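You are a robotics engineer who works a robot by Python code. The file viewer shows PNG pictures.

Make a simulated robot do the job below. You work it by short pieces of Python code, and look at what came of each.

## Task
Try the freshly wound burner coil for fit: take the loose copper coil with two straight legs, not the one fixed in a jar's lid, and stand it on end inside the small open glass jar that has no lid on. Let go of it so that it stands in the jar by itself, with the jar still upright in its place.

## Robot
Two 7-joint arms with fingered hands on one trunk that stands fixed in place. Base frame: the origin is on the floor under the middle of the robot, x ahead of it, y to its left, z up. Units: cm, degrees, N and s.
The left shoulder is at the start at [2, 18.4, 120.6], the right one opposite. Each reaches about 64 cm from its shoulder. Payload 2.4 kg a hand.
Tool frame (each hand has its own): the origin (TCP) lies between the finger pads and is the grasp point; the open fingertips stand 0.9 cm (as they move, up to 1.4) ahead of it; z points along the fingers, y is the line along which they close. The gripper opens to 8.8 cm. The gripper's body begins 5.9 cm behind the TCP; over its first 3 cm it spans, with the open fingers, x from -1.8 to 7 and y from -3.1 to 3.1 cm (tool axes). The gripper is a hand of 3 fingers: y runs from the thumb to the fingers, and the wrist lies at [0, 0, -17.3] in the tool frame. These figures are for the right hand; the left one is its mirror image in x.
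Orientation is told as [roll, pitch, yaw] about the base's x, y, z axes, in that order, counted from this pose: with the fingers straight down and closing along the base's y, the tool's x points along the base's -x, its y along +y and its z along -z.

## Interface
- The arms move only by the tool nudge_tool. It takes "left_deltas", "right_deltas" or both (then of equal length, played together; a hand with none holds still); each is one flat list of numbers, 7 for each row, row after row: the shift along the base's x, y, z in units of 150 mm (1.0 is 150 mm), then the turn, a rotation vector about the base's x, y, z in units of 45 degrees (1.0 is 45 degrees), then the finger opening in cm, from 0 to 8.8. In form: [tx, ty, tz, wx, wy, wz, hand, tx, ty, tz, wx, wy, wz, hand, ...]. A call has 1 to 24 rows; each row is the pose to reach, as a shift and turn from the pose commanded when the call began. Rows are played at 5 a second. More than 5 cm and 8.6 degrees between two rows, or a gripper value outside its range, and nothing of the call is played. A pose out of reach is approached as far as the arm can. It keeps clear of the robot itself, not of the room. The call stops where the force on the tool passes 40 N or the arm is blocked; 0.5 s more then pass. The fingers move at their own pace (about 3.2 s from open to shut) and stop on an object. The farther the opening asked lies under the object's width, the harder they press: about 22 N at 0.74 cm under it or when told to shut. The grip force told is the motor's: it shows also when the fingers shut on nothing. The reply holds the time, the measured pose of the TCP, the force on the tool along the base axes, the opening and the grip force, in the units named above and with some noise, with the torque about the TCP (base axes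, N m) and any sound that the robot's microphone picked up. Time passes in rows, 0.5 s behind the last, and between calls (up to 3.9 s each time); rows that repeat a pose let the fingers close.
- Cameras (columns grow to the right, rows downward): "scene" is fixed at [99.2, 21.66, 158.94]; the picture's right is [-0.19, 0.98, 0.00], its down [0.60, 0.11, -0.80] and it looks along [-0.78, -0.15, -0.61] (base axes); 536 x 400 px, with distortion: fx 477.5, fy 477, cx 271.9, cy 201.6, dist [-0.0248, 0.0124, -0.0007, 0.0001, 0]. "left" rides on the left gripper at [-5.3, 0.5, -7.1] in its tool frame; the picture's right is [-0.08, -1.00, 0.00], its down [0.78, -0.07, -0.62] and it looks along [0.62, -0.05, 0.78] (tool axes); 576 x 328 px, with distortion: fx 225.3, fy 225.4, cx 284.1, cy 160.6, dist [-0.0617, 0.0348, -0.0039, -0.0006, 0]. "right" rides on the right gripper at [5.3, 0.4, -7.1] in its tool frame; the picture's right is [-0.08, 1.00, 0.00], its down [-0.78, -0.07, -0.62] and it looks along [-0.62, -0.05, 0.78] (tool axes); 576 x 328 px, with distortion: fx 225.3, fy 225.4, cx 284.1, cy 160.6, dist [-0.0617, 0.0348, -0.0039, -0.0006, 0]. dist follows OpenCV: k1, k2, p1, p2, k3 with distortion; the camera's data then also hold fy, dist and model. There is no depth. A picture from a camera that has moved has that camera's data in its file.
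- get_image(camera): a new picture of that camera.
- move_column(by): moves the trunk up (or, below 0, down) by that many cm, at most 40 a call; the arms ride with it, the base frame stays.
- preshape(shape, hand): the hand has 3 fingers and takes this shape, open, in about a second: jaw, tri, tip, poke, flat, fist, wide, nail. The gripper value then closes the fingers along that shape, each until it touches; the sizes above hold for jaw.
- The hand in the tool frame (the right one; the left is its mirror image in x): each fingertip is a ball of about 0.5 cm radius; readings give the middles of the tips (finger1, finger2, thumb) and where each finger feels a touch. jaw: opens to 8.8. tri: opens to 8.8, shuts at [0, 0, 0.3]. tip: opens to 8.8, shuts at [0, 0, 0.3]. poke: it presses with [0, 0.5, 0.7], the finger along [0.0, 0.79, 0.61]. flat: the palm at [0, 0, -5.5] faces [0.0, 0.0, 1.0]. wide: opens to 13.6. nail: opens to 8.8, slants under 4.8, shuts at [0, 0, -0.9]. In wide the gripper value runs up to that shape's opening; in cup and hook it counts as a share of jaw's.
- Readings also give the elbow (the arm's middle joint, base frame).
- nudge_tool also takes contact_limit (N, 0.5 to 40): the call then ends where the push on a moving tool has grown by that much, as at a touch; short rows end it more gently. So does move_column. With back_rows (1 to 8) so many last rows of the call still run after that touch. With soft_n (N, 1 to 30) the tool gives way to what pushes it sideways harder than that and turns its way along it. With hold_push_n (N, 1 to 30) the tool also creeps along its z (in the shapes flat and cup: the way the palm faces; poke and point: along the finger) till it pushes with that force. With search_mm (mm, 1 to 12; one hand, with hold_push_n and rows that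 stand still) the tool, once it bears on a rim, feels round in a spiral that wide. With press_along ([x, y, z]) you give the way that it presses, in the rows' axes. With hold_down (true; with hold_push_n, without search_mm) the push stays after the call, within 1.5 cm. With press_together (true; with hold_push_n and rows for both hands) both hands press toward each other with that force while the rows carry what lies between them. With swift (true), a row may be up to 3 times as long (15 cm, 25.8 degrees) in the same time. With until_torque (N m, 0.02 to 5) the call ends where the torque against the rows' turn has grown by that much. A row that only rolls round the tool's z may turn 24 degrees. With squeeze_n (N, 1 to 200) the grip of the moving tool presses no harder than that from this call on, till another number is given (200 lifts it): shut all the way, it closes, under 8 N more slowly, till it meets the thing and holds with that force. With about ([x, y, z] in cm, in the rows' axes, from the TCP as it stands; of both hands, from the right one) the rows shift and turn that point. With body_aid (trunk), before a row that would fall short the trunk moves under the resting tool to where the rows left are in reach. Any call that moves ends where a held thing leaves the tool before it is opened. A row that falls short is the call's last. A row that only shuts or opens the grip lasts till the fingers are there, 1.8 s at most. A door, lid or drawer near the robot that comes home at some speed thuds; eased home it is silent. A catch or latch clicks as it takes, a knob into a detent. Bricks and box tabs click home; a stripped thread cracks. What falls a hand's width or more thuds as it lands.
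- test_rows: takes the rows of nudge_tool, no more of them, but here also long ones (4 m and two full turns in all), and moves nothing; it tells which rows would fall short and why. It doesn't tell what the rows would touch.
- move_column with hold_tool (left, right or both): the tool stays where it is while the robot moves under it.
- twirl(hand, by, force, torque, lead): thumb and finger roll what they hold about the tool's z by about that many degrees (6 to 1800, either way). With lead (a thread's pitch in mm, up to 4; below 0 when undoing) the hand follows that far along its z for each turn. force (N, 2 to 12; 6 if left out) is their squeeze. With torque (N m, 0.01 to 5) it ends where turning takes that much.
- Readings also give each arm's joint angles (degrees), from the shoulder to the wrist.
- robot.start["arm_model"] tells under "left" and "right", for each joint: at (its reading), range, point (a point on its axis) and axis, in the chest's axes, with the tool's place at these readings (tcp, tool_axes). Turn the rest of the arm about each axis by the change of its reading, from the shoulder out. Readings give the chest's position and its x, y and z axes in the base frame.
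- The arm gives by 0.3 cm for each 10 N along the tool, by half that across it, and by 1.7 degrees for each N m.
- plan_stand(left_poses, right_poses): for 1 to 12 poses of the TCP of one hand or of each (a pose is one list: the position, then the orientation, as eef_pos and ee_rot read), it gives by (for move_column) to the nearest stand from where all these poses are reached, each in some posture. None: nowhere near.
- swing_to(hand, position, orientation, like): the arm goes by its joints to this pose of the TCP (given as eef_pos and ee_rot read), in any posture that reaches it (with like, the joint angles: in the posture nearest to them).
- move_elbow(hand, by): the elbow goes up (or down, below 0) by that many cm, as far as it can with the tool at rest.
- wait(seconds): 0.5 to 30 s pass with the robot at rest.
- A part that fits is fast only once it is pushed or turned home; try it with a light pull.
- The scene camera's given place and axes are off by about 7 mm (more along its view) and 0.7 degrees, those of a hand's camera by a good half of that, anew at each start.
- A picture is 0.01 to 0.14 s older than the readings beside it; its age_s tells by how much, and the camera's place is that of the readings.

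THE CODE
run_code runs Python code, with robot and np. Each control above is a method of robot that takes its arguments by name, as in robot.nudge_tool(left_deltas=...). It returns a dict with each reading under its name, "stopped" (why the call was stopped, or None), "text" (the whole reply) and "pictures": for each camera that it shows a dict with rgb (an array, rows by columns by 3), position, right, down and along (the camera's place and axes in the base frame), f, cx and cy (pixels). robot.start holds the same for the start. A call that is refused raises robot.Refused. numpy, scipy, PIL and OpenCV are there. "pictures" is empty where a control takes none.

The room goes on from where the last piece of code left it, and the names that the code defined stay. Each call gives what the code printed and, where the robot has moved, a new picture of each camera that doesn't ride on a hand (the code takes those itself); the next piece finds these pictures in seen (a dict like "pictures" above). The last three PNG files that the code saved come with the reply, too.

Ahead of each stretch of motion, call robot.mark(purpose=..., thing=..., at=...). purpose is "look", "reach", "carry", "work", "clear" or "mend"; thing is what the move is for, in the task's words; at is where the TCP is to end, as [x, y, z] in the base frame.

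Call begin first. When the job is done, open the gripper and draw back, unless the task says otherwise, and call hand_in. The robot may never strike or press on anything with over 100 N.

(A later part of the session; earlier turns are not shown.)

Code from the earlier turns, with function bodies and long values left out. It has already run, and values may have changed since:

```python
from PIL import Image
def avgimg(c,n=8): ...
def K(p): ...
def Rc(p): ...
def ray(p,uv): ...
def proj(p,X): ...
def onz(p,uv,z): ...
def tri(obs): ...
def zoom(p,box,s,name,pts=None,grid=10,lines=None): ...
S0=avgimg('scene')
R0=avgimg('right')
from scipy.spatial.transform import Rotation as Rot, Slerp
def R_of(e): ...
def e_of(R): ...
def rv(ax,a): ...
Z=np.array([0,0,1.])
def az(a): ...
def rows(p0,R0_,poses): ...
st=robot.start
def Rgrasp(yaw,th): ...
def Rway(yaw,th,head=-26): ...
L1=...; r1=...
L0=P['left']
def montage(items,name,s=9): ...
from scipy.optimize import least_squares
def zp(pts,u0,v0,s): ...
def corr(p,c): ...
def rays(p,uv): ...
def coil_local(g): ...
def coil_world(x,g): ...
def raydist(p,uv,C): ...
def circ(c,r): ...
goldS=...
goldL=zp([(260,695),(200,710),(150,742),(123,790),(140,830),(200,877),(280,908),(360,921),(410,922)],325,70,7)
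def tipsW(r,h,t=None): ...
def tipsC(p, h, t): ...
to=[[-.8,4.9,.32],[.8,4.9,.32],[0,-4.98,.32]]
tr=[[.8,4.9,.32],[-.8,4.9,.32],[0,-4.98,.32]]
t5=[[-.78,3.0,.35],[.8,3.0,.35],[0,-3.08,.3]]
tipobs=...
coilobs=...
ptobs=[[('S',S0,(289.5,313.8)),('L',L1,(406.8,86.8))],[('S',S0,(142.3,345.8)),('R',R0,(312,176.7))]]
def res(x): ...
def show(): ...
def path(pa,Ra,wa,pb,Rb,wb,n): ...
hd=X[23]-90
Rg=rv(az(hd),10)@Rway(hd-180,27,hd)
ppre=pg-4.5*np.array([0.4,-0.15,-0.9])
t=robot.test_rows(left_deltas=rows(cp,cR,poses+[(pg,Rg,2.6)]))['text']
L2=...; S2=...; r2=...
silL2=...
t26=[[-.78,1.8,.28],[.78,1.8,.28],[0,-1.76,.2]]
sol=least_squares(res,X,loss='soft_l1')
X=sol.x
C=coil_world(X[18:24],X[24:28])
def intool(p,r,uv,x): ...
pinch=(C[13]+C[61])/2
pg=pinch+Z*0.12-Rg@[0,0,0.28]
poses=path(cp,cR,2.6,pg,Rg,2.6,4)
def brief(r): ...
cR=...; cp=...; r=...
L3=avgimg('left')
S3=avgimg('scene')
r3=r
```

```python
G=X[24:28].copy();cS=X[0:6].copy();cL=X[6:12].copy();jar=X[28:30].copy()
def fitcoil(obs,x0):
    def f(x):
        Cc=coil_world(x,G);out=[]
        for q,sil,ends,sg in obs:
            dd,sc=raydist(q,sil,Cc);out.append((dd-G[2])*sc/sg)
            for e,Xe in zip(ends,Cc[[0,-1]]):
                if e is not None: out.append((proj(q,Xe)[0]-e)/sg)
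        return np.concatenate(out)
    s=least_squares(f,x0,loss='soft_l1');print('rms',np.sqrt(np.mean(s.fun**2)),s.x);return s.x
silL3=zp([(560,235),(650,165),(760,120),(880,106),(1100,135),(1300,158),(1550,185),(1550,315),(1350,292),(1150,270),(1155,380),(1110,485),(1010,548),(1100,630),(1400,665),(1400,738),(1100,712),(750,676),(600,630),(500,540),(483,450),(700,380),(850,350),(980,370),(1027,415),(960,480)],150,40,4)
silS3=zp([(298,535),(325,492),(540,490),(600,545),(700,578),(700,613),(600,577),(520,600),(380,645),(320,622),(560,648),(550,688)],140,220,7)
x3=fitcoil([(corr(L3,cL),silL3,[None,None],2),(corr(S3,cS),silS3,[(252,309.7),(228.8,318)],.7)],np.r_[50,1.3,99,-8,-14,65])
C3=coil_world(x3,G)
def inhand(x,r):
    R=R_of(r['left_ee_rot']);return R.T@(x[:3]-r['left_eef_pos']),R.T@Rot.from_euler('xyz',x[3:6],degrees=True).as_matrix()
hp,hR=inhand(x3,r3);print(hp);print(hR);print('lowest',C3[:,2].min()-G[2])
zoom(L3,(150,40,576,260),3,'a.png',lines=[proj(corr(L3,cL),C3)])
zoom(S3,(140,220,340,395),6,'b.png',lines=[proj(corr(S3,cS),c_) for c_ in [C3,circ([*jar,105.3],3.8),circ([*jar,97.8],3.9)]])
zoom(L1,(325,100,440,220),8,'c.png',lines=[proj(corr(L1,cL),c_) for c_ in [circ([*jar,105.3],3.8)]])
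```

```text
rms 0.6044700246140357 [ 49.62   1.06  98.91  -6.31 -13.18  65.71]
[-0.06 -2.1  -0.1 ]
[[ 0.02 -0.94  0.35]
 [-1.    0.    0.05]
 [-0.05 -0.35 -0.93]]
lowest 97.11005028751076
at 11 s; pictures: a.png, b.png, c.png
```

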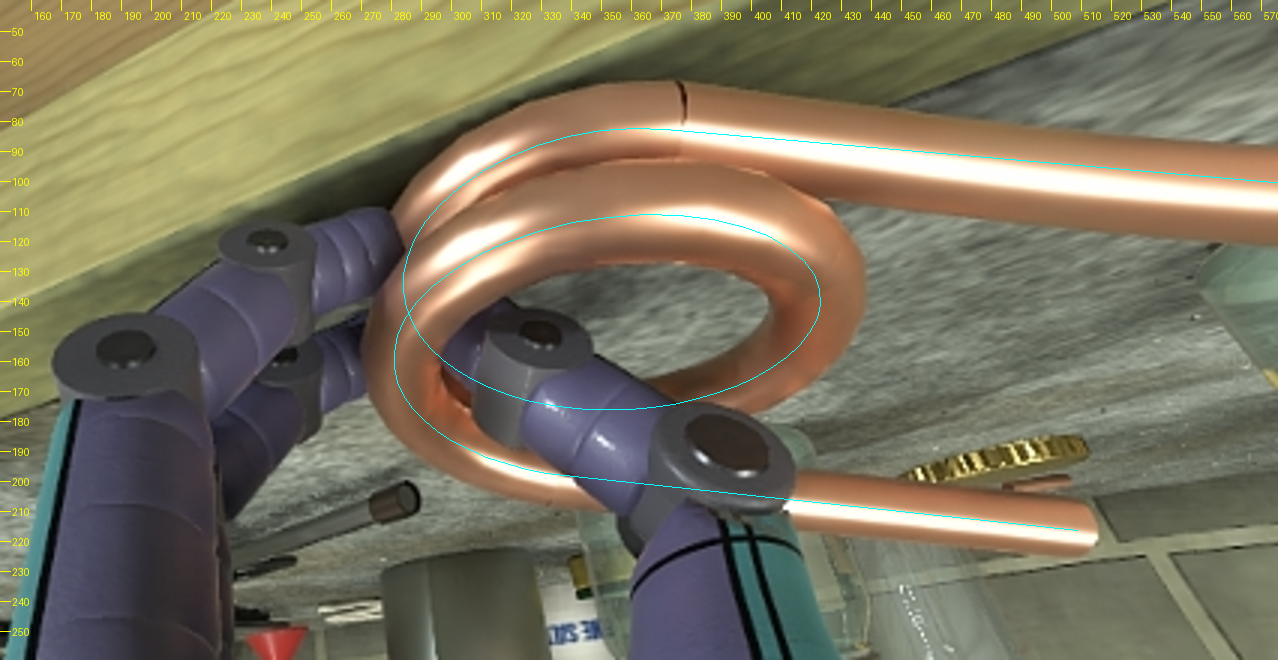

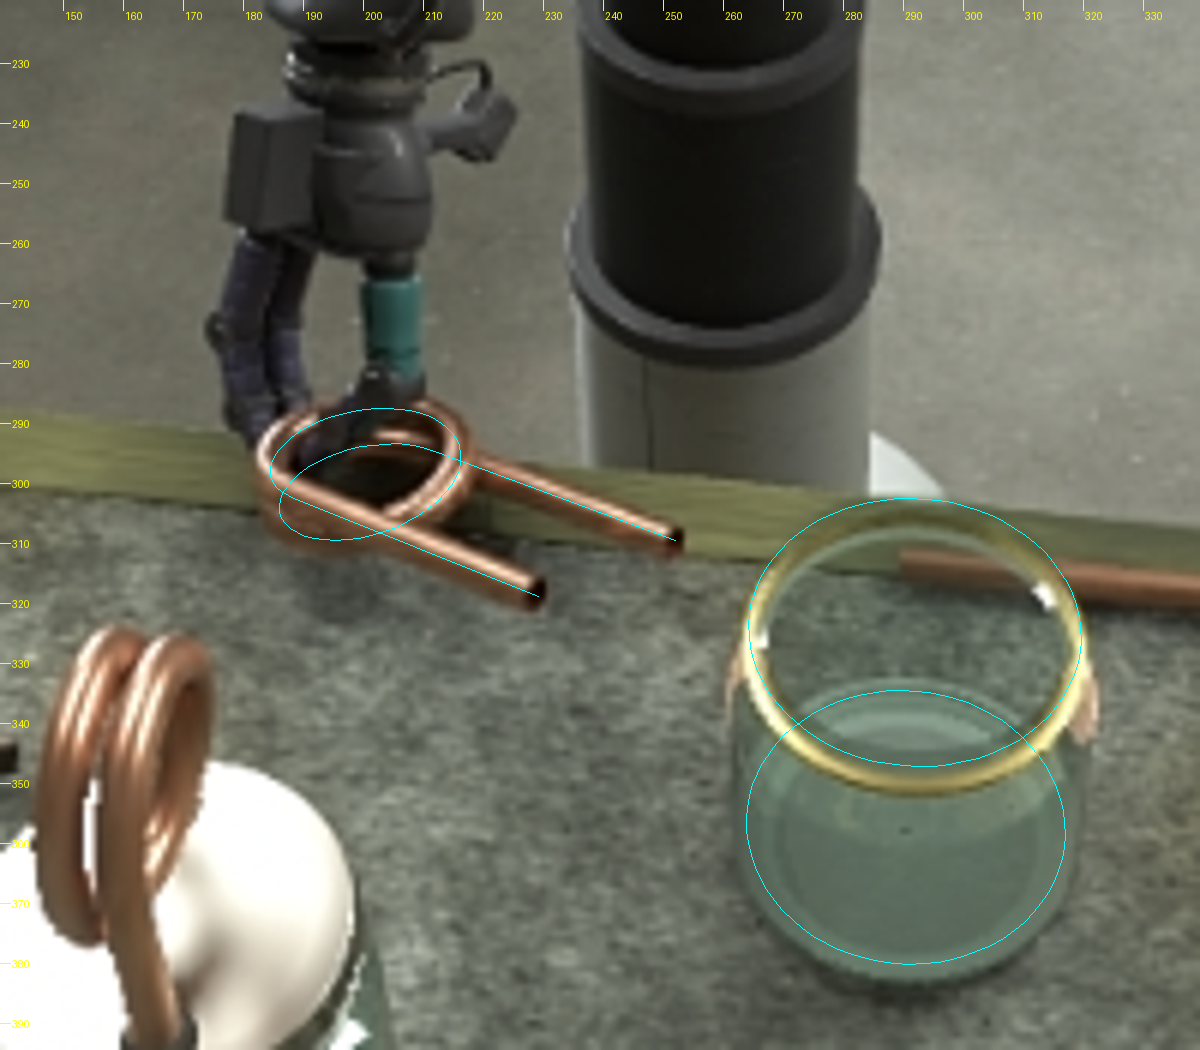

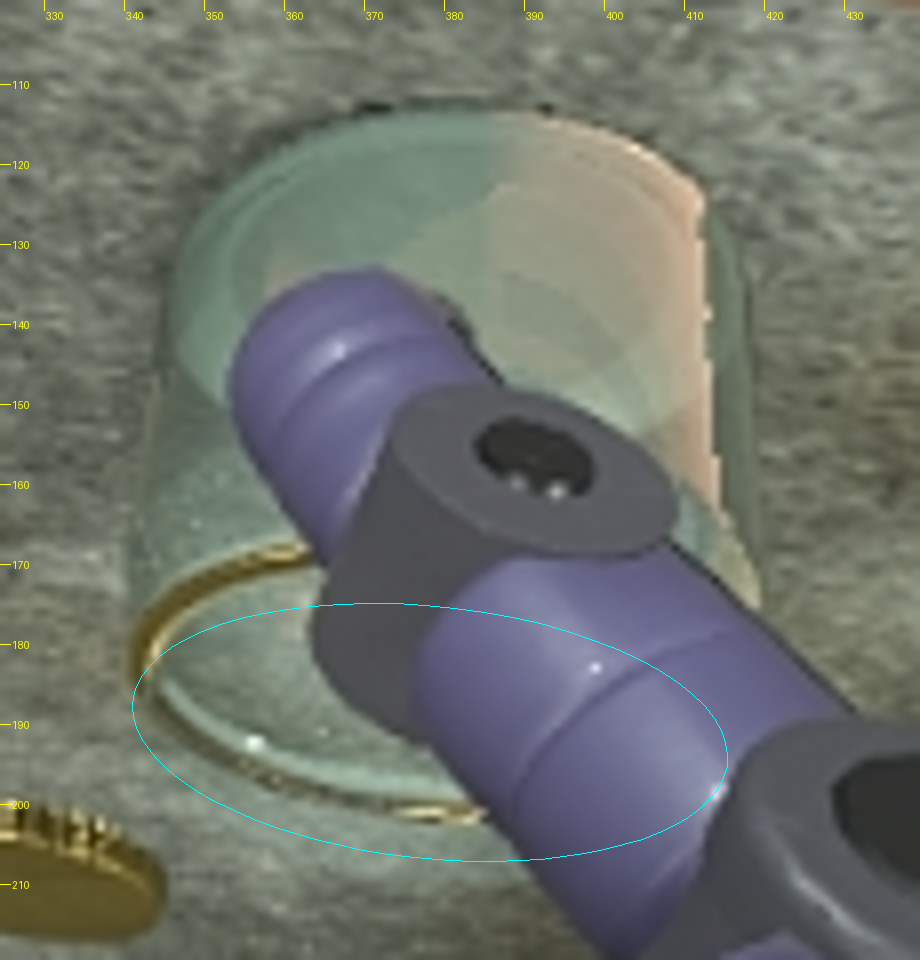

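```python
HEAD=6;ZR=105.5
Cl=coil_local(G)
def dense(Cc): return np.vstack([np.linspace(Cc[0],Cc[1],30),Cc[1:-1],np.linspace(Cc[-2],Cc[-1],30)])
def standpose(lean,feet,hp,hR):
    Ct=Cl@hR.T+hp
    up=-hR[:,0];lat=Ct[-1]-Ct[0];lat/=np.linalg.norm(lat);fw=np.cross(lat,up)
    A=np.c_[fw,lat,up]
    B=rv(az(HEAD+90),lean)@np.c_[az(HEAD),az(HEAD+90),Z]
    R=B@A.T
    return np.array(feet)-R@((Ct[0]+Ct[-1])/2),R
ph,Rh=standpose(5,[*jar,ZR+1.3],hp,hR);print(ph);print(Rh)
sl=Slerp([0,1],Rot.from_matrix([cR,Rh]));print(np.degrees(Rot.from_matrix(Rh@cR.T).magnitude()))
B=[cp,cp+[0,0,13],ph+[-3,-9,1.5],ph]
N=24;carry=[]
for i in range(1,N+1):
    u=i/N;s=0.25*u+0.75*(3*u*u-2*u**3)
    p=(1-s)**3*B[0]+3*s*(1-s)**2*B[1]+3*s*s*(1-s)*B[2]+s**3*B[3]
    R=sl(min(1,s)).as_matrix();carry.append((p,R,0))
    W=dense(Cl@hR.T+hp)@R.T+p
    dj=np.hypot(np.maximum(np.linalg.norm(W[:,:2]-jar,axis=1)-4.3,0),np.maximum(W[:,2]-ZR,0)).min()
    print(i,p,'low %.1f jar %.1f maxx %.1f'%(W[:,2].min(),dj,W[:,0].max()))
print(tri([(corr(S0,cS),(162,326)),(corr(L1,cL),(236,246))]))
print(robot.test_rows(left_deltas=rows(cp,cR,carry[1::2]+[(*standpose(12,[*jar,97.5],hp,hR),0)]))['text'])
```

```text
[ 57.82  17.07 117.37]
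[[-0.13  0.03  0.99]
 [ 0.99  0.02  0.12]
 [-0.01  1.   -0.04]]
128.77849575530954
1 [48.9  -0.79 99.22] low 98.3 jar 4.9 maxx 55.0
2 [ 48.92  -0.77 100.04] low 99.0 jar 4.9 maxx 54.8
3 [ 48.97  -0.7  101.08] low 99.9 jar 4.6 maxx 54.4
4 [ 49.06  -0.56 102.3 ] low 101.0 jar 4.2 maxx 54.1
5 [ 49.21  -0.33 103.65] low 102.1 jar 3.8 maxx 53.7
6 [ 49.42   0.01 105.1 ] low 103.0 jar 3.4 maxx 53.4
7 [ 49.71   0.47 106.6 ] low 103.6 jar 3.3 maxx 53.0
8 [ 50.08   1.07 108.1 ] low 104.1 jar 3.3 maxx 52.8
9 [ 50.52   1.8  109.57] low 104.6 jar 3.4 maxx 52.9
10 [ 51.04   2.67 110.97] low 105.1 jar 3.6 maxx 53.3
11 [ 51.61   3.66 112.28] low 105.4 jar 3.7 maxx 53.7
12 [ 52.23   4.76 113.46] low 105.7 jar 3.8 maxx 54.2
13 [ 52.88   5.95 114.5 ] low 106.0 jar 3.8 maxx 54.7
14 [ 53.54   7.21 115.38] low 106.2 jar 3.5 maxx 55.2
15 [ 54.2    8.49 116.1 ] low 106.3 jar 2.9 maxx 55.7
16 [ 54.83   9.79 116.67] low 106.5 jar 2.3 maxx 56.2
17 [ 55.43  11.06 117.08] low 106.6 jar 1.7 maxx 56.7
18 [ 55.97  12.29 117.35] low 106.6 jar 1.3 maxx 57.2
19 [ 56.45  13.43 117.5 ] low 106.7 jar 1.2 maxx 57.6
20 [ 56.87  14.46 117.56] low 106.7 jar 1.2 maxx 57.9
21 [ 57.21  15.36 117.55] low 106.8 jar 1.3 maxx 58.2
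22 [ 57.49  16.11 117.49] low 106.8 jar 1.3 maxx 58.4
23 [ 57.69  16.69 117.42] low 106.8 jar 1.3 maxx 58.6
24 [ 57.82  17.07 117.37] low 106.8 jar 1.3 maxx 58.7
(array([ 66.71,   3.21, 113.7 ]), [0.2018311890152345, 0.2018311890152321])
every row is in reach
left fingertips at the last pose, as now bent (base frame): [[59.6, 16.4, 108.6], [59.3, 18.0, 108.5], [59.1, 17.2, 107.4]]
at 11 s; pictures: scene
```

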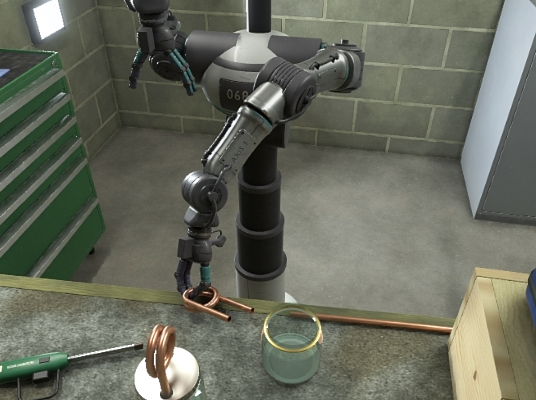

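```python
rt=np.array([31.45,-3.8,126.5])
for p,R,_ in carry[::2]:
    w=p-17.3*R[:,2];e=np.array([23,10.5,128.])
    t=np.clip((rt-e)@(w-e)/((w-e)@(w-e)),0,1)
    print(w,'d %.1f'%np.linalg.norm(e+t*(w-e)-rt),'reach %.1f'%np.linalg.norm(w-[2,18.4,120.6]))
```

```text
[ 40.48   0.31 114.3 ] d 10.6 reach 43.0
[ 39.94   1.17 115.72] d 10.6 reach 42.0
[ 39.24   2.51 117.5 ] d 10.7 reach 40.6
[ 38.52   4.25 119.24] d 11.2 reach 39.2
[ 37.94   6.24 120.58] d 12.1 reach 37.9
[ 37.61   8.25 121.34] d 13.2 reach 37.0
[ 37.62  10.11 121.49] d 14.2 reach 36.6
[ 37.95  11.69 121.12] d 15.0 reach 36.6
[ 38.55  12.92 120.41] d 15.5 reach 37.0
[ 39.28  13.82 119.56] d 15.7 reach 37.6
[ 39.98  14.44 118.76] d 15.9 reach 38.2
[ 40.51  14.82 118.16] d 15.9 reach 38.7
at 11 s; pictures: none, as the robot has not moved
```

```python
robot.mark(purpose='carry',thing='loose copper coil',at=[float(x) for x in ph])
r=robot.nudge_tool(left_deltas=rows(cp,cR,carry));brief(r)
if r['stopped'] is None: cp,cR=ph,Rh
L4=avgimg('left');S4=avgimg('scene');r4=r
R4=R_of(r['left_ee_rot']);print(cp,np.degrees(Rot.from_matrix(R4@cR.T).as_rotvec()))
C4=(Cl@hR.T+hp)@R4.T+r['left_eef_pos']
zoom(L4,(150,0,576,328),3,'a.png',lines=[proj(corr(L4,cL),dense(C4))])
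zoom(S4,(230,220,360,395),7,'b.png',pts=proj(corr(S4,cS),C4[[0,1,13,37,61,-2,-1]]))
```

```text
stopped None
time: 16.1
left_eef_pos: [57.81, 17.06, 117.24]
left_ee_rot: [88.1, -0.8, -83.1]
left_contact_force: [0.8, -0.3, -1.0]
left_wrist_torque: [0.02, 0.0, -0.02]
left_width: 0.27
left_grip_force: 22.1
left_shape: jaw
left_fingertips: [[-0.81, 0.64, 0.33], [0.79, 0.62, 0.28], [0.05, -0.47, 0.16]]
left_touch: [[-0.53, 0.51, 0.62], [0.6, 0.45, 0.4], [0.09, -0.4, 0.34]]
left_joint angles: [123.7, -4.8, 2.1, 78.6, 17.4, 44.3, -10.6]
left_elbow: [23.51, 16.61, 131.48]
left joints allow a turn about the tool's z of: [190.0, -300.0]
chest position: [-0.03, -0.01, 120.59]
[ 57.82  17.07 117.37] [ 0.06 -0.11 -0.29]
at 16 s; pictures: scene, a.png, b.png
```

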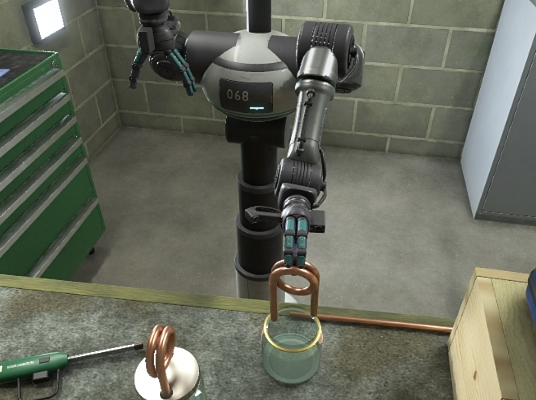

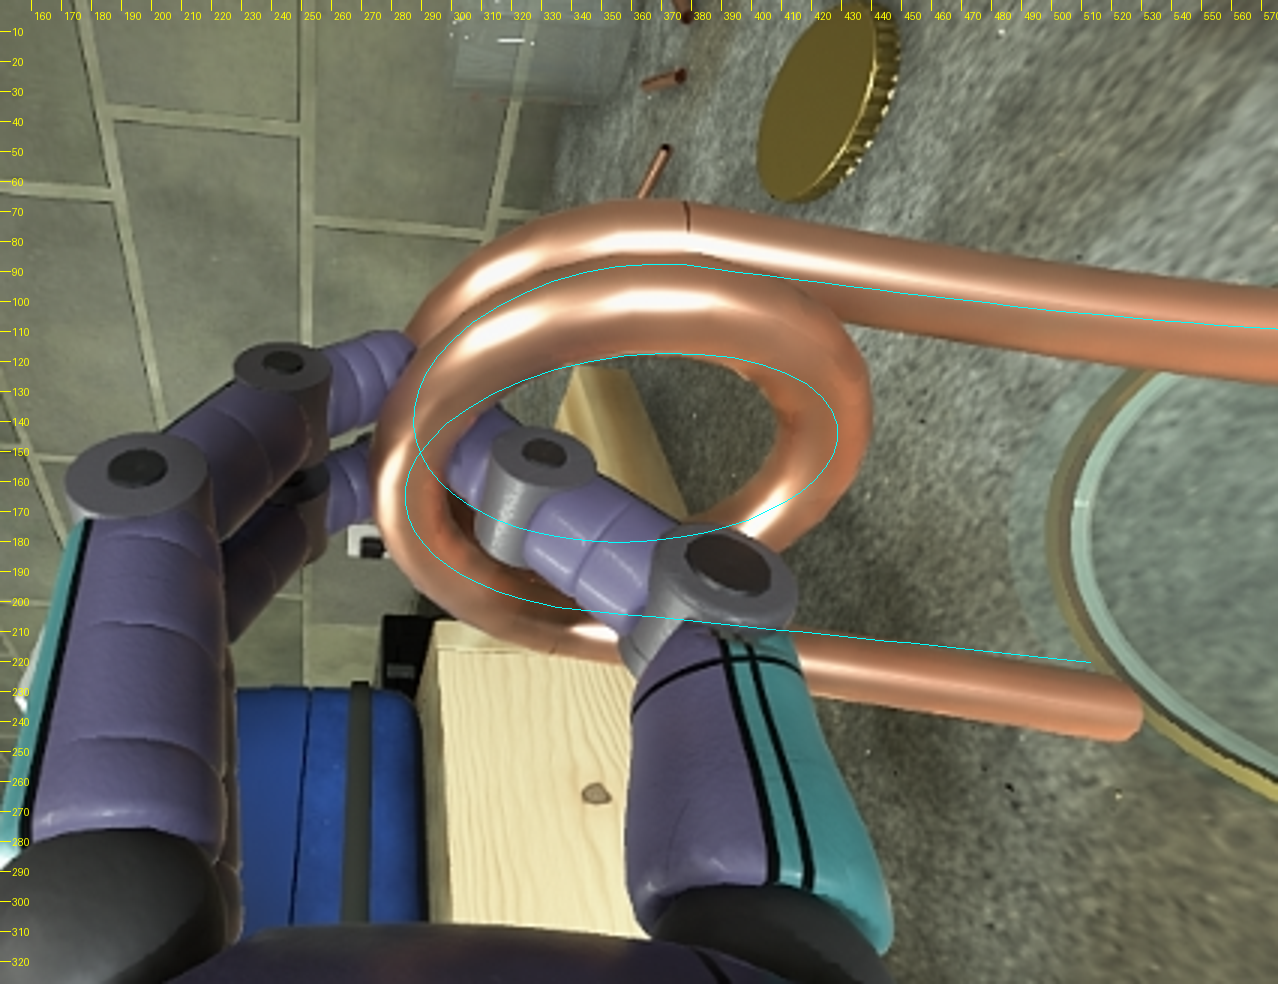

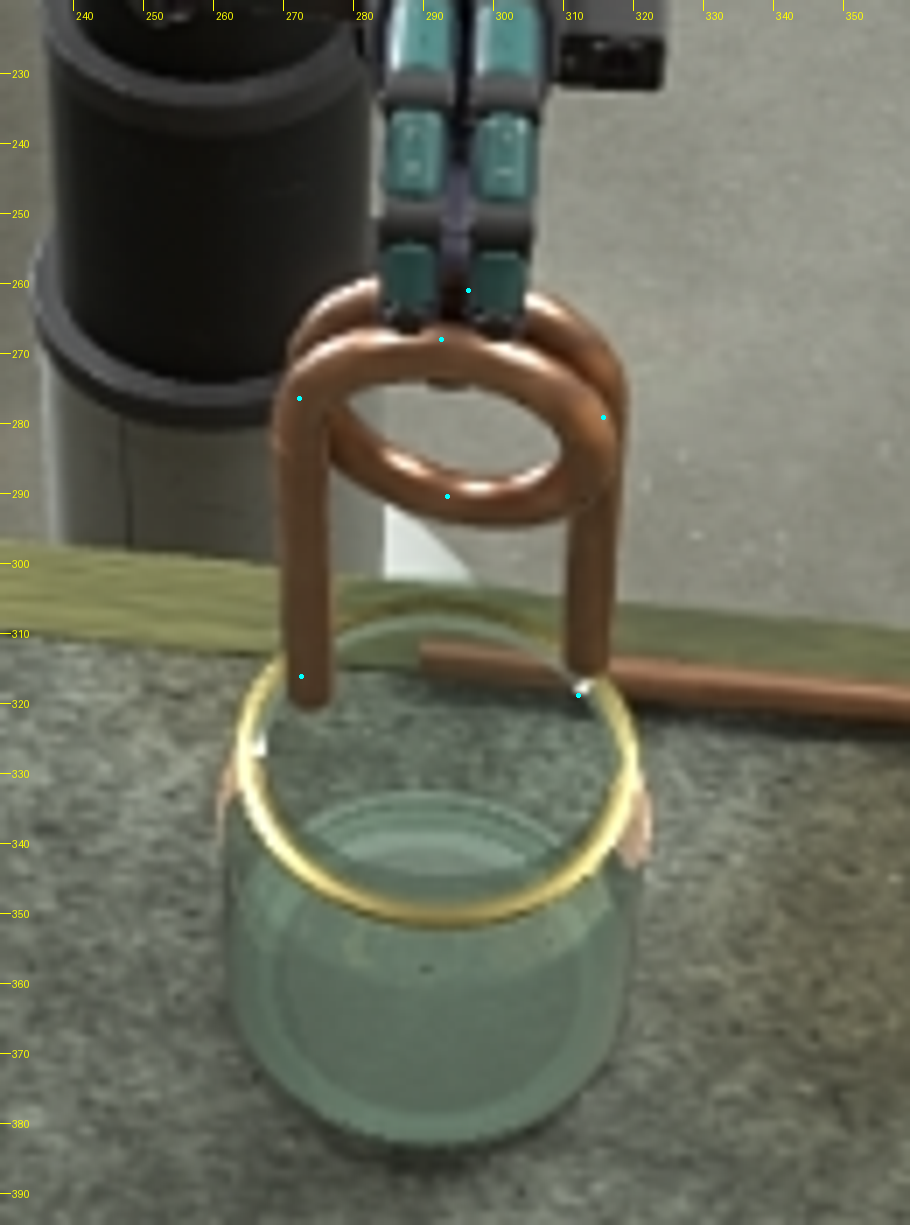

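```python
silL4=zp([(440,285),(540,222),(660,199),(900,235),(1100,262),(1270,286),(1270,382),(1100,361),(900,335),(872,410),(835,505),(850,642),(1050,664),(1050,731),(850,702),(560,655),(440,600),(372,490),(520,400),(640,355),(730,368),(777,425),(725,500)],150,0,3)
silS4=zp([(360,279),(305,312),(275,410),(280,550),(287,690),(330,560),(331,690),(400,507),(480,526),(550,516),(566,600),(613,590),(628,420),(595,330),(545,292),(390,383),(500,392),(560,440),(480,478),(390,443)],230,220,7)
x4=np.r_[R4@hp+r4['left_eef_pos'],Rot.from_matrix(R4@hR).as_euler('xyz',degrees=True)]
x4=fitcoil([(corr(L4,cL),silL4,[None,(526.5,235.7)],2),(corr(S4,cS),silS4,[(273.7,318.8),(313.3,314.3)],.7)],x4)
C4=coil_world(x4,G);print(C4[[0,1,-2,-1]])
hp,hR=inhand(x4,r4);print(hp);print(hR)
goldL4=zp([(1130,385),(1085,440),(1060,520),(1072,590),(1115,660),(1190,735),(1260,785)],150,0,3)
for z in [104.3,104.54,104.8]:
    W=np.array([onz(corr(L4,cL),uv,z) for uv in goldL4]);print(z,np.linalg.norm(W[:,:2]-jar,axis=1),np.degrees(np.arctan2(*(W[:,:2]-jar).T[::-1])))
zoom(L4,(430,70,576,290),5,'a.png',lines=[proj(corr(L4,cL),c_) for c_ in [dense(C4),circ([*jar,104.54],3.81)[:30],circ([*jar,105.5],3.75)[:30],circ([*jar,104.54],3.45)[:30]]])
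zoom(S4,(230,220,360,395),7,'b.png',lines=[proj(corr(S4,cS),c_) for c_ in [C4,circ([*jar,105.5],3.45)]])
```

```text
rms 0.6545744684973397 [  57.77   16.96  115.14   -0.24   82.74 -182.82]
[[ 57.48  14.45 106.59]
 [ 58.55  14.39 115.02]
 [ 56.99  19.53 115.25]
 [ 55.92  19.58 106.82]]
[-0.06 -2.1   0.02]
[[ 0.04 -0.99  0.16]
 [-1.   -0.02  0.1 ]
 [-0.09 -0.16 -0.98]]
104.3 [4.28 4.34 4.33 4.21 4.03 3.99 4.03] [  6.6   22.08  43.46  62.02  81.18 101.16 113.32]
104.54 [4.11 4.15 4.13 4.01 3.86 3.85 3.91] [  5.42  21.32  43.36  62.52  82.29 102.76 115.1 ]
104.8 [3.92 3.94 3.9  3.79 3.67 3.7  3.78] [  4.01  20.41  43.24  63.12  83.62 104.63 117.15]
at 16 s; pictures: a.png, b.png
```

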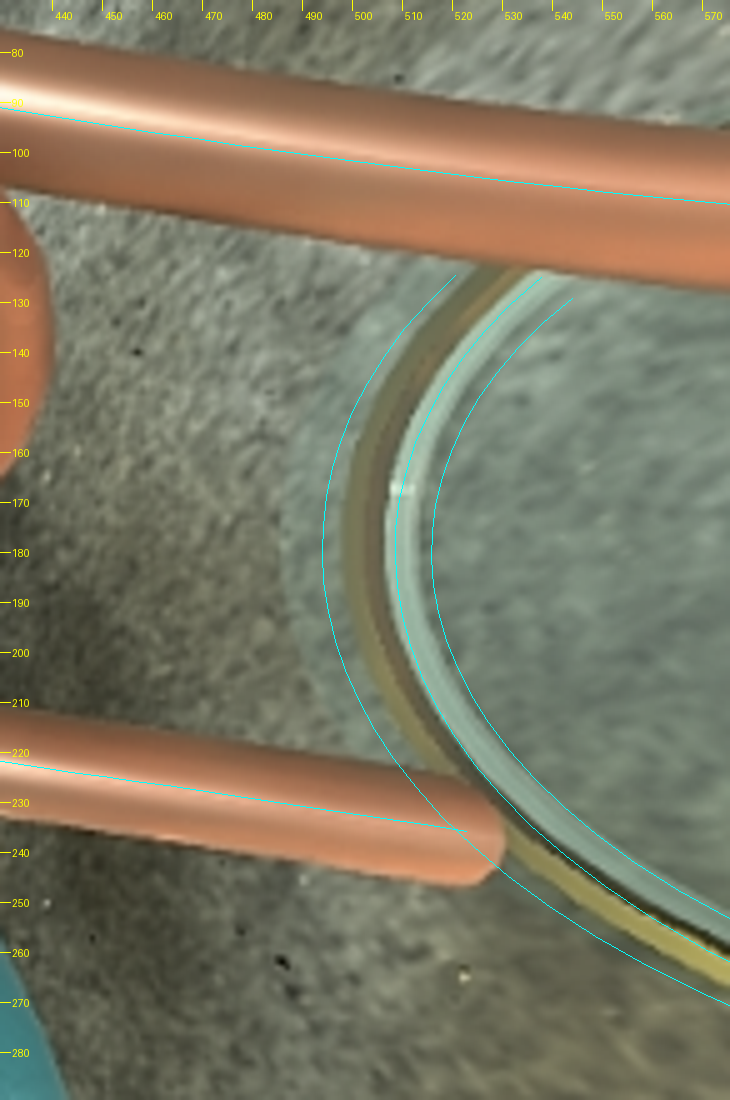

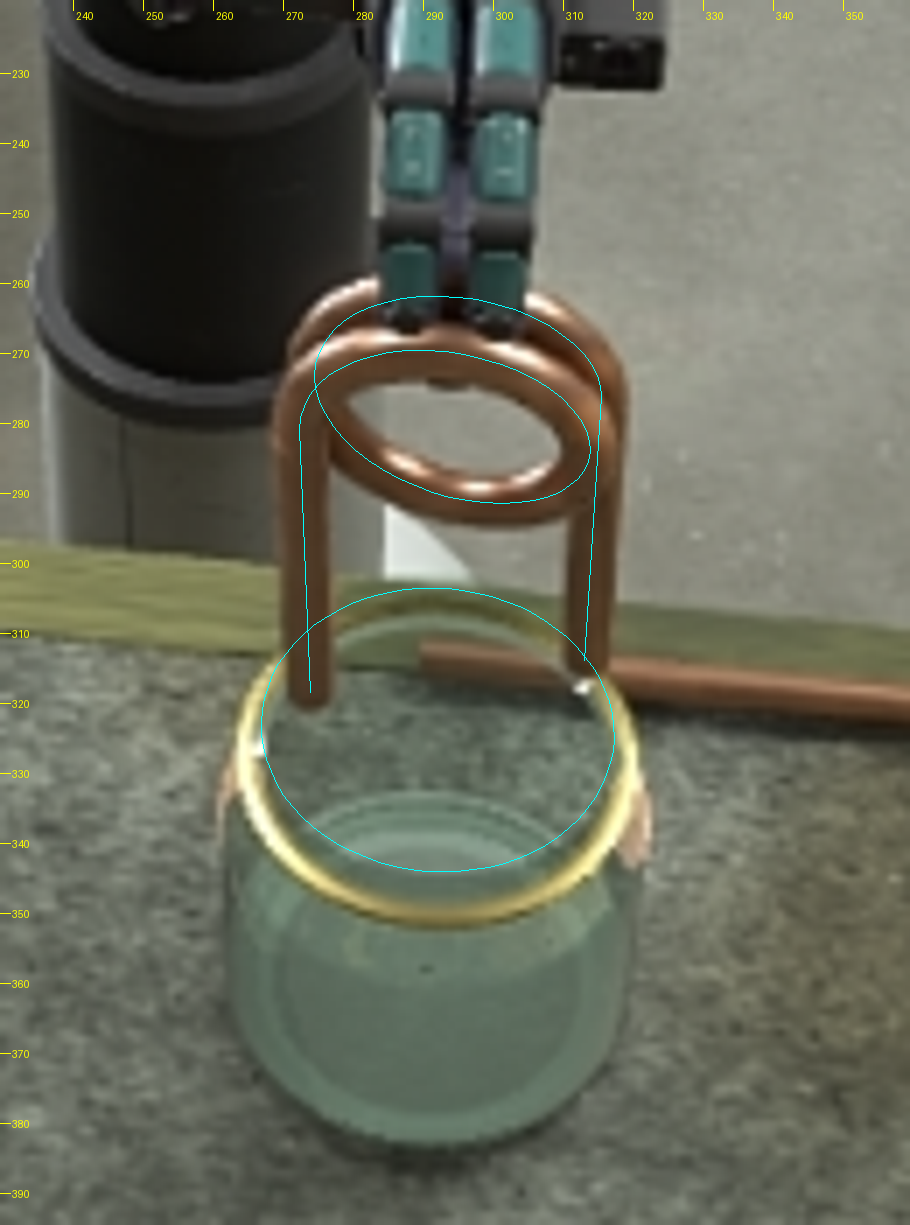

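```python
def fitcirc(obs,x0):
    def f(x):
        out=[]
        for q,uv,sg in obs:
            o,D=rays(q,uv);W=o+D*((x[2]-o[2])/D[:,2])[:,None];out.append((np.linalg.norm(W[:,:2]-x[:2],axis=1)-x[3])/sg)
        return np.concatenate(out)
    s=least_squares(f,x0);print(s.x,np.sqrt(np.mean(s.fun**2)));return s.x
ja=fitcirc([(corr(S0,cS),goldS,.05),(corr(L4,cL),goldL4,.08)],[*jar,104.5,3.8])
jb=fitcirc([(corr(S0,cS),goldS,.05),(corr(L4,cL),goldL4,.08),(corr(L1,cL),goldL,.2)],[*jar,104.5,3.8])
for z in [105.3,105.6,105.9]:
    print(z,[np.linalg.norm(onz(q,uv,z)[:2]-ja[:2]).round(2) for q,uv in [(corr(L4,cL),(486,176)),(corr(S0,cS),(291,301.8)),(corr(L1,cL),(382,210))]])
for z in [104.1,104.4,104.7]:
    print('inner',z,[np.linalg.norm(onz(q,uv,z)[:2]-ja[:2]).round(2) for q,uv in [(corr(L4,cL),(513,176)),(corr(L4,cL),(570,254)),(corr(S0,cS),(291,309.5)),(corr(S0,cS),(267.3,326.5))]])
for z in [97.2,97.6,98.0]: print('bottom dot',onz(corr(S0,cS),(290.5,357.8),z))
```

```text
[ 57.06  16.91 104.74   3.8 ] 0.6570399732532846
[ 57.    16.91 104.64   3.82] 1.0014691117004828
105.3 [np.float64(4.28), np.float64(4.09), np.float64(4.56)]
105.6 [np.float64(4.0), np.float64(3.83), np.float64(3.85)]
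105.9 [np.float64(3.72), np.float64(3.57), np.float64(3.15)]
inner 104.1 [np.float64(3.84), np.float64(3.85), np.float64(3.68), np.float64(3.45)]
inner 104.4 [np.float64(3.59), np.float64(3.7), np.float64(3.43), np.float64(3.41)]
inner 104.7 [np.float64(3.34), np.float64(3.57), np.float64(3.17), np.float64(3.39)]
bottom dot [56.75 16.88 97.2 ]
bottom dot [57.02 16.91 97.6 ]
bottom dot [57.3  16.95 98.  ]
at 16 s; pictures: none, as the robot has not moved
```

```python
jar=np.array([57.04,16.91]);ZR=105.65;ZB=97.6;HEAD=17
print('closed joints',[intool(L4,r4,uv,-.75) for uv in [(331,150.5),(392.5,186.5)]])
print('closed back',[intool(L4,r4,uv,-.25) for uv in [(415,212),(425,250),(437,292),(447,313)]])
print('closed front',[intool(L4,r4,uv,.15) for uv in [(361,235),(358,270),(362,302)]])
zoom(L2,(300,120,520,328),4,'a.png');zoom(L4,(280,120,500,328),4,'b.png')
```

```text
closed joints [array([-0.75, -1.02, -0.8 ]), array([-0.75, -2.57, -2.36])]
closed back [array([-0.25, -3.27, -2.84]), array([-0.25, -2.99, -4.03]), array([-0.25, -2.78, -4.99]), array([-0.25, -2.77, -5.37])]
closed front [array([ 0.15, -1.65, -3.4 ]), array([ 0.15, -1.33, -4.38]), array([ 0.15, -1.25, -5.09])]
at 16 s; pictures: a.png, b.png
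```

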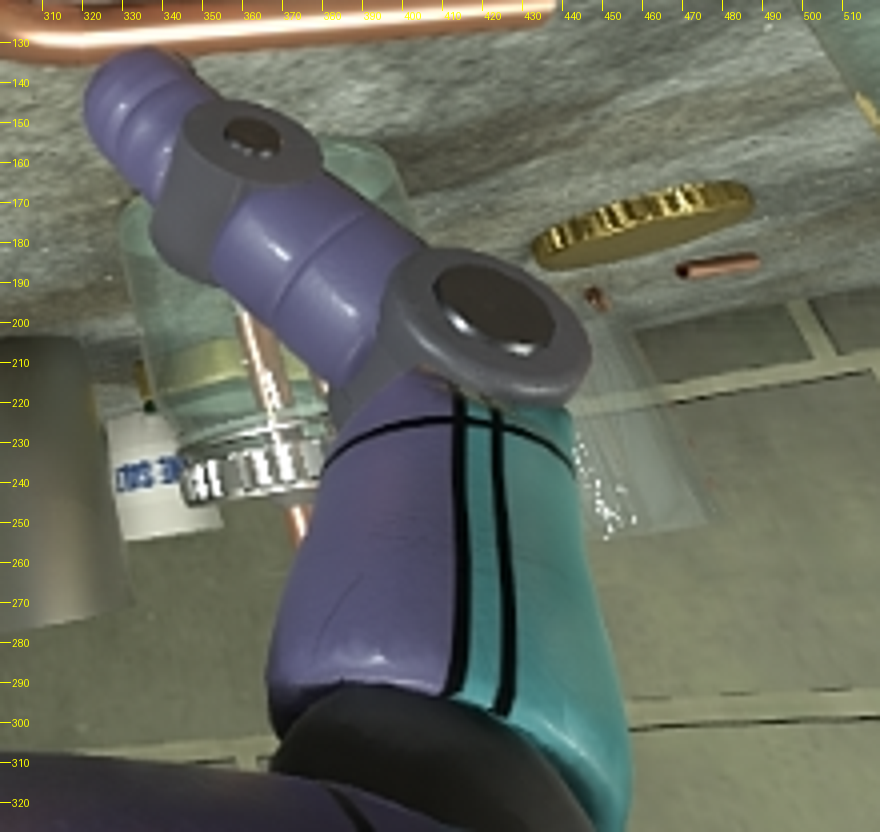

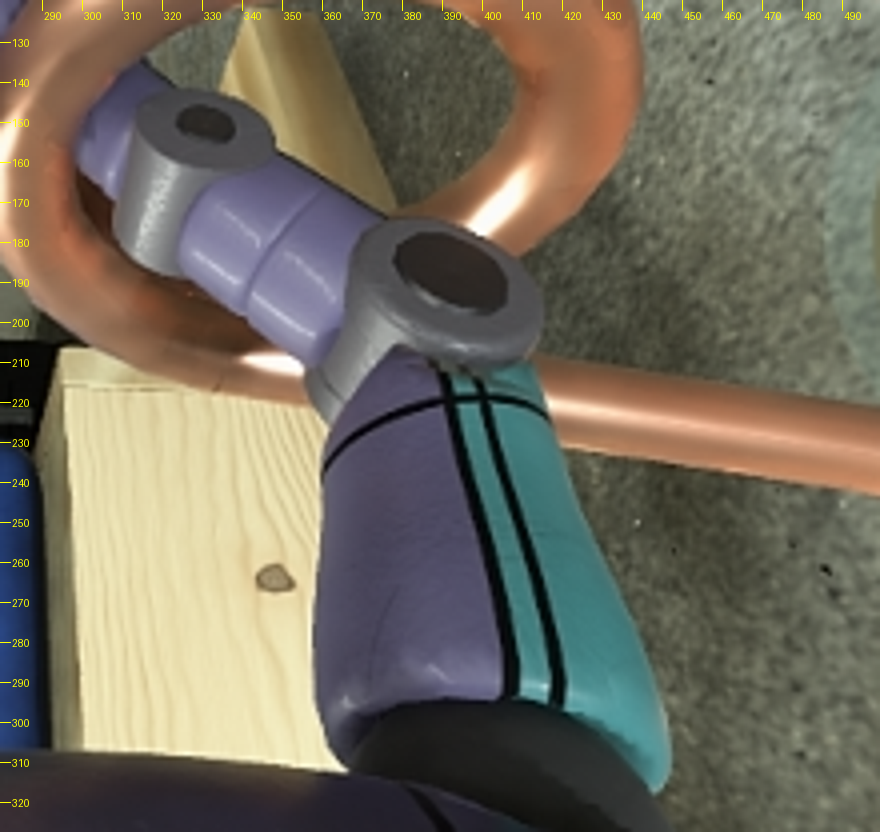

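```python
pm=np.array(r4['left_eef_pos']);Rm=R4
zs=[106.5,106.15,105.8,105.45,105.05,104.5,103.8,103,102.2,101.4,100.6,99.9,99.3,98.85,98.5,98.25,98.08,97.96,97.86,97.77,97.69,97.62]
ins=[]
for z in zs:
    s=np.clip((105.3-z)/(105.3-98.2),0,1)
    lean=7.3+7.7*s;off=1.0*s
    f=np.r_[jar,z]+az(HEAD)*(off-max(ZR-z,0)*np.tan(np.radians(lean)))
    p,R=standpose(lean,f,hp,hR);ins.append((p,R,0))
    W=dense(Cl@hR.T+hp)@R.T+p;rad=np.linalg.norm(W[:,:2]-jar,axis=1)
    cl=(np.hypot(np.maximum(3.45-rad,0),np.maximum(W[:,2]-ZR,0))-G[2]).min()
    print(z,p,'clear %.2f'%cl)
rr=rows(pm,Rm,ins);print(np.array(rr[:7])*[15,15,15,45,45,45,1])
robot.mark(purpose='carry',thing='loose copper coil into the open glass jar',at=[float(x) for x in ins[-1][0]])
r=robot.nudge_tool(left_deltas=rr,contact_limit=2.5);brief(r)
L5=avgimg('left');S5=avgimg('scene');r5=r
R5=R_of(r['left_ee_rot'])
C5=(Cl@hR.T+hp)@R5.T+r['left_eef_pos'];print(C5[[0,-1]])
zoom(L5,(150,0,576,328),3,'a.png',lines=[proj(corr(L5,cL),dense(C5))])
zoom(S5,(230,220,360,395),7,'b.png',pts=proj(corr(S5,cS),C5[[0,1,13,37,61,-2,-1]]))
```

```text
106.5 [ 58.1   17.42 117.03] clear 0.67
106.15 [ 58.1   17.42 116.68] clear 0.44
105.8 [ 58.1   17.42 116.33] clear 0.31
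105.45 [ 58.08  17.41 115.98] clear 0.29
105.05 [ 58.11  17.42 115.58] clear 0.29
104.5 [ 58.21  17.45 115.01] clear 0.29
103.8 [ 58.31  17.48 114.3 ] clear 0.29
103 [ 58.41  17.51 113.47] clear 0.28
102.2 [ 58.49  17.53 112.65] clear 0.26
101.4 [ 58.54  17.55 111.82] clear 0.24
100.6 [ 58.56  17.56 110.99] clear 0.22
99.9 [ 58.57  17.56 110.26] clear 0.19
99.3 [ 58.55  17.55 109.63] clear 0.17
98.85 [ 58.53  17.55 109.16] clear 0.12
98.5 [ 58.51  17.54 108.8 ] clear -0.03
98.25 [ 58.49  17.53 108.53] clear -0.10
98.08 [ 58.46  17.52 108.36] clear -0.15
97.96 [ 58.43  17.51 108.24] clear -0.13
97.86 [ 58.4   17.51 108.14] clear -0.17
97.77 [ 58.38  17.5  108.05] clear -0.18
97.69 [ 58.36  17.49 107.97] clear -0.16
97.62 [ 58.34  17.49 107.9 ] clear -0.15
[ 0.29  0.36 -0.21 -2.49 -0.27  0.12  0.  ]
stopped stopped in row 22 (left hand): the force on the tool changed by as much as was asked; the commanded pose now lies on the row's line, as far along as the tool got
time: 21.7
left_eef_pos: [58.42, 17.34, 108.07]
left_ee_rot: [80.4, -4.4, -82.1]
left_contact_force: [-2.6, -0.5, 0.3]
left_wrist_torque: [-0.01, 0.09, -0.01]
left_width: 0.18
left_grip_force: 17.4
left_shape: jaw
left_fingertips: [[-0.81, 0.64, 0.33], [0.79, 0.56, 0.21], [-0.02, -0.51, 0.31]]
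left_touch: [[-0.56, 0.37, 0.63], [0.6, 0.4, 0.3], [0.14, -0.35, 0.4]]
left_joint angles: [110.0, -3.2, 3.2, 70.2, 17.3, 42.1, -8.5]
left_elbow: [25.32, 16.91, 125.94]
left joints allow a turn about the tool's z of: [200.0, -290.0]
chest position: [-0.05, -0.02, 120.59]
stopped in row 22 (left hand): the force on the tool changed by as much as was asked; the commanded pose now lies on the row's line, as far along as the tool got
[[56.81 13.88 97.78]
 [55.21 19.01 97.8 ]]
at 22 s; pictures: scene, a.png, b.png
```

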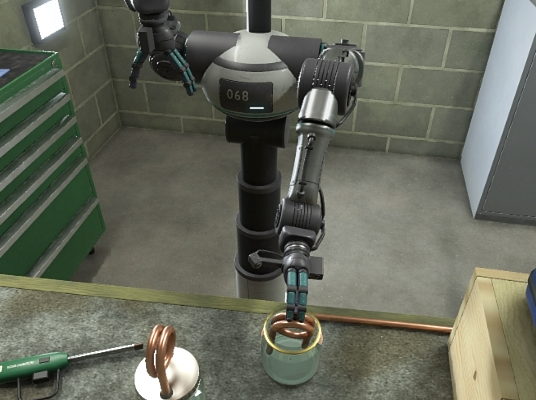

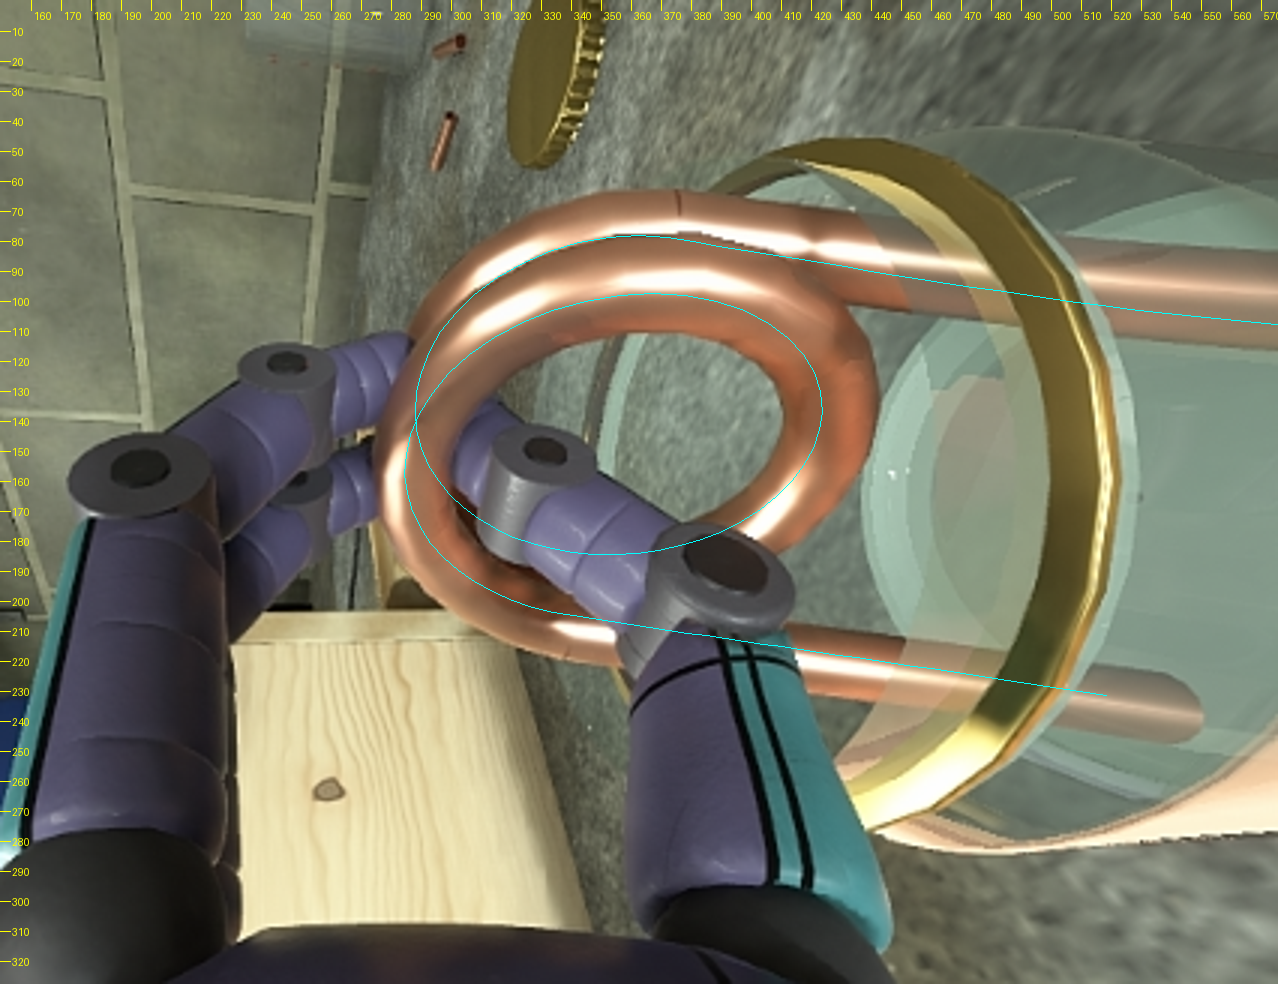

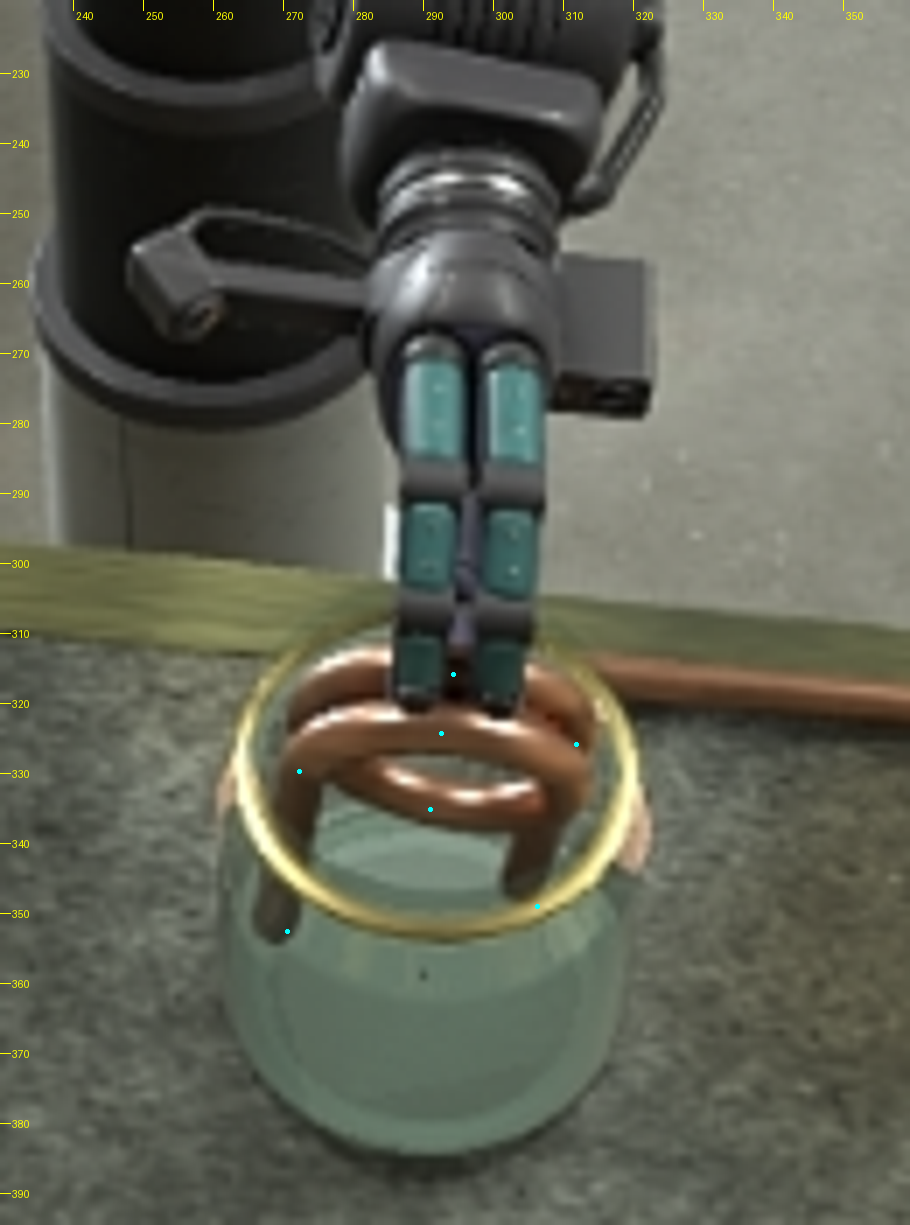

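```python
silL5=zp([(440,283),(540,213),(670,189),(900,219),(1100,238),(1270,253),(1270,350),(1150,338),(900,310),(879,400),(845,500),(850,628),(1130,668),(1130,738),(850,690),(560,655),(440,590),(372,460),(520,362),(650,331),(740,352),(783,420),(735,495)],150,0,3)
silS5=zp([(360,649),(305,680),(278,780),(258,895),(301,905),(318,820),(400,820),(480,832),(508,850),(556,860),(591,790),(590,705),(545,667),(390,755),(500,765),(480,785)],230,220,7)
x5=np.r_[R5@hp+r5['left_eef_pos'],Rot.from_matrix(R5@hR).as_euler('xyz',degrees=True)]
x5=fitcoil([(corr(L5,cL),silL5,[None,(544.5,236)],2),(corr(S5,cS),silS5,[(268.8,352),(304.5,345.6)],.7)],x5)
C5=coil_world(x5,G);print(C5[[0,1,-2,-1]])
goldS5=zp([(242,770),(268,850),(340,910),(440,931),(540,910),(608,850),(630,780),(605,700),(270,690)],230,220,7)
goldL5=zp([(605,370),(592,430),(740,178),(840,152),(950,185),(1040,300),(1082,480),(1055,650),(980,750),(880,810)],150,0,3)
j5=fitcirc([(corr(S5,cS),goldS5,.05),(corr(L5,cL),goldL5,.08)],[*jar,104.7,3.8])
a=Image.fromarray(S4['rgb']).crop((250,295,335,395)).resize((680,800),Image.BICUBIC)
b=Image.fromarray(S5['rgb']).crop((250,295,335,395)).resize((680,800),Image.BICUBIC)
M=Image.new('RGB',(1360,800));M.paste(a,(0,0));M.paste(b,(680,0));M.save('b.png')
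cc=circ([*j5[:2],j5[2]+.95],3.75)
zoom(L5,(150,0,576,328),3,'a.png',lines=[proj(corr(L5,cL),c_) for c_ in [dense(C5),circ(j5[:3],j5[3]),cc]])
```

```text
rms 0.730490341438453 [  58.     17.01  105.97   20.89   73.56 -156.68]
[[ 56.8   13.57  97.83]
 [ 59.01  14.52 105.99]
 [ 56.99  19.5  105.96]
 [ 54.78  18.55  97.8 ]]
[ 57.31  16.92 104.64   3.79] 0.711533749629278
at 22 s; pictures: b.png, a.png
```

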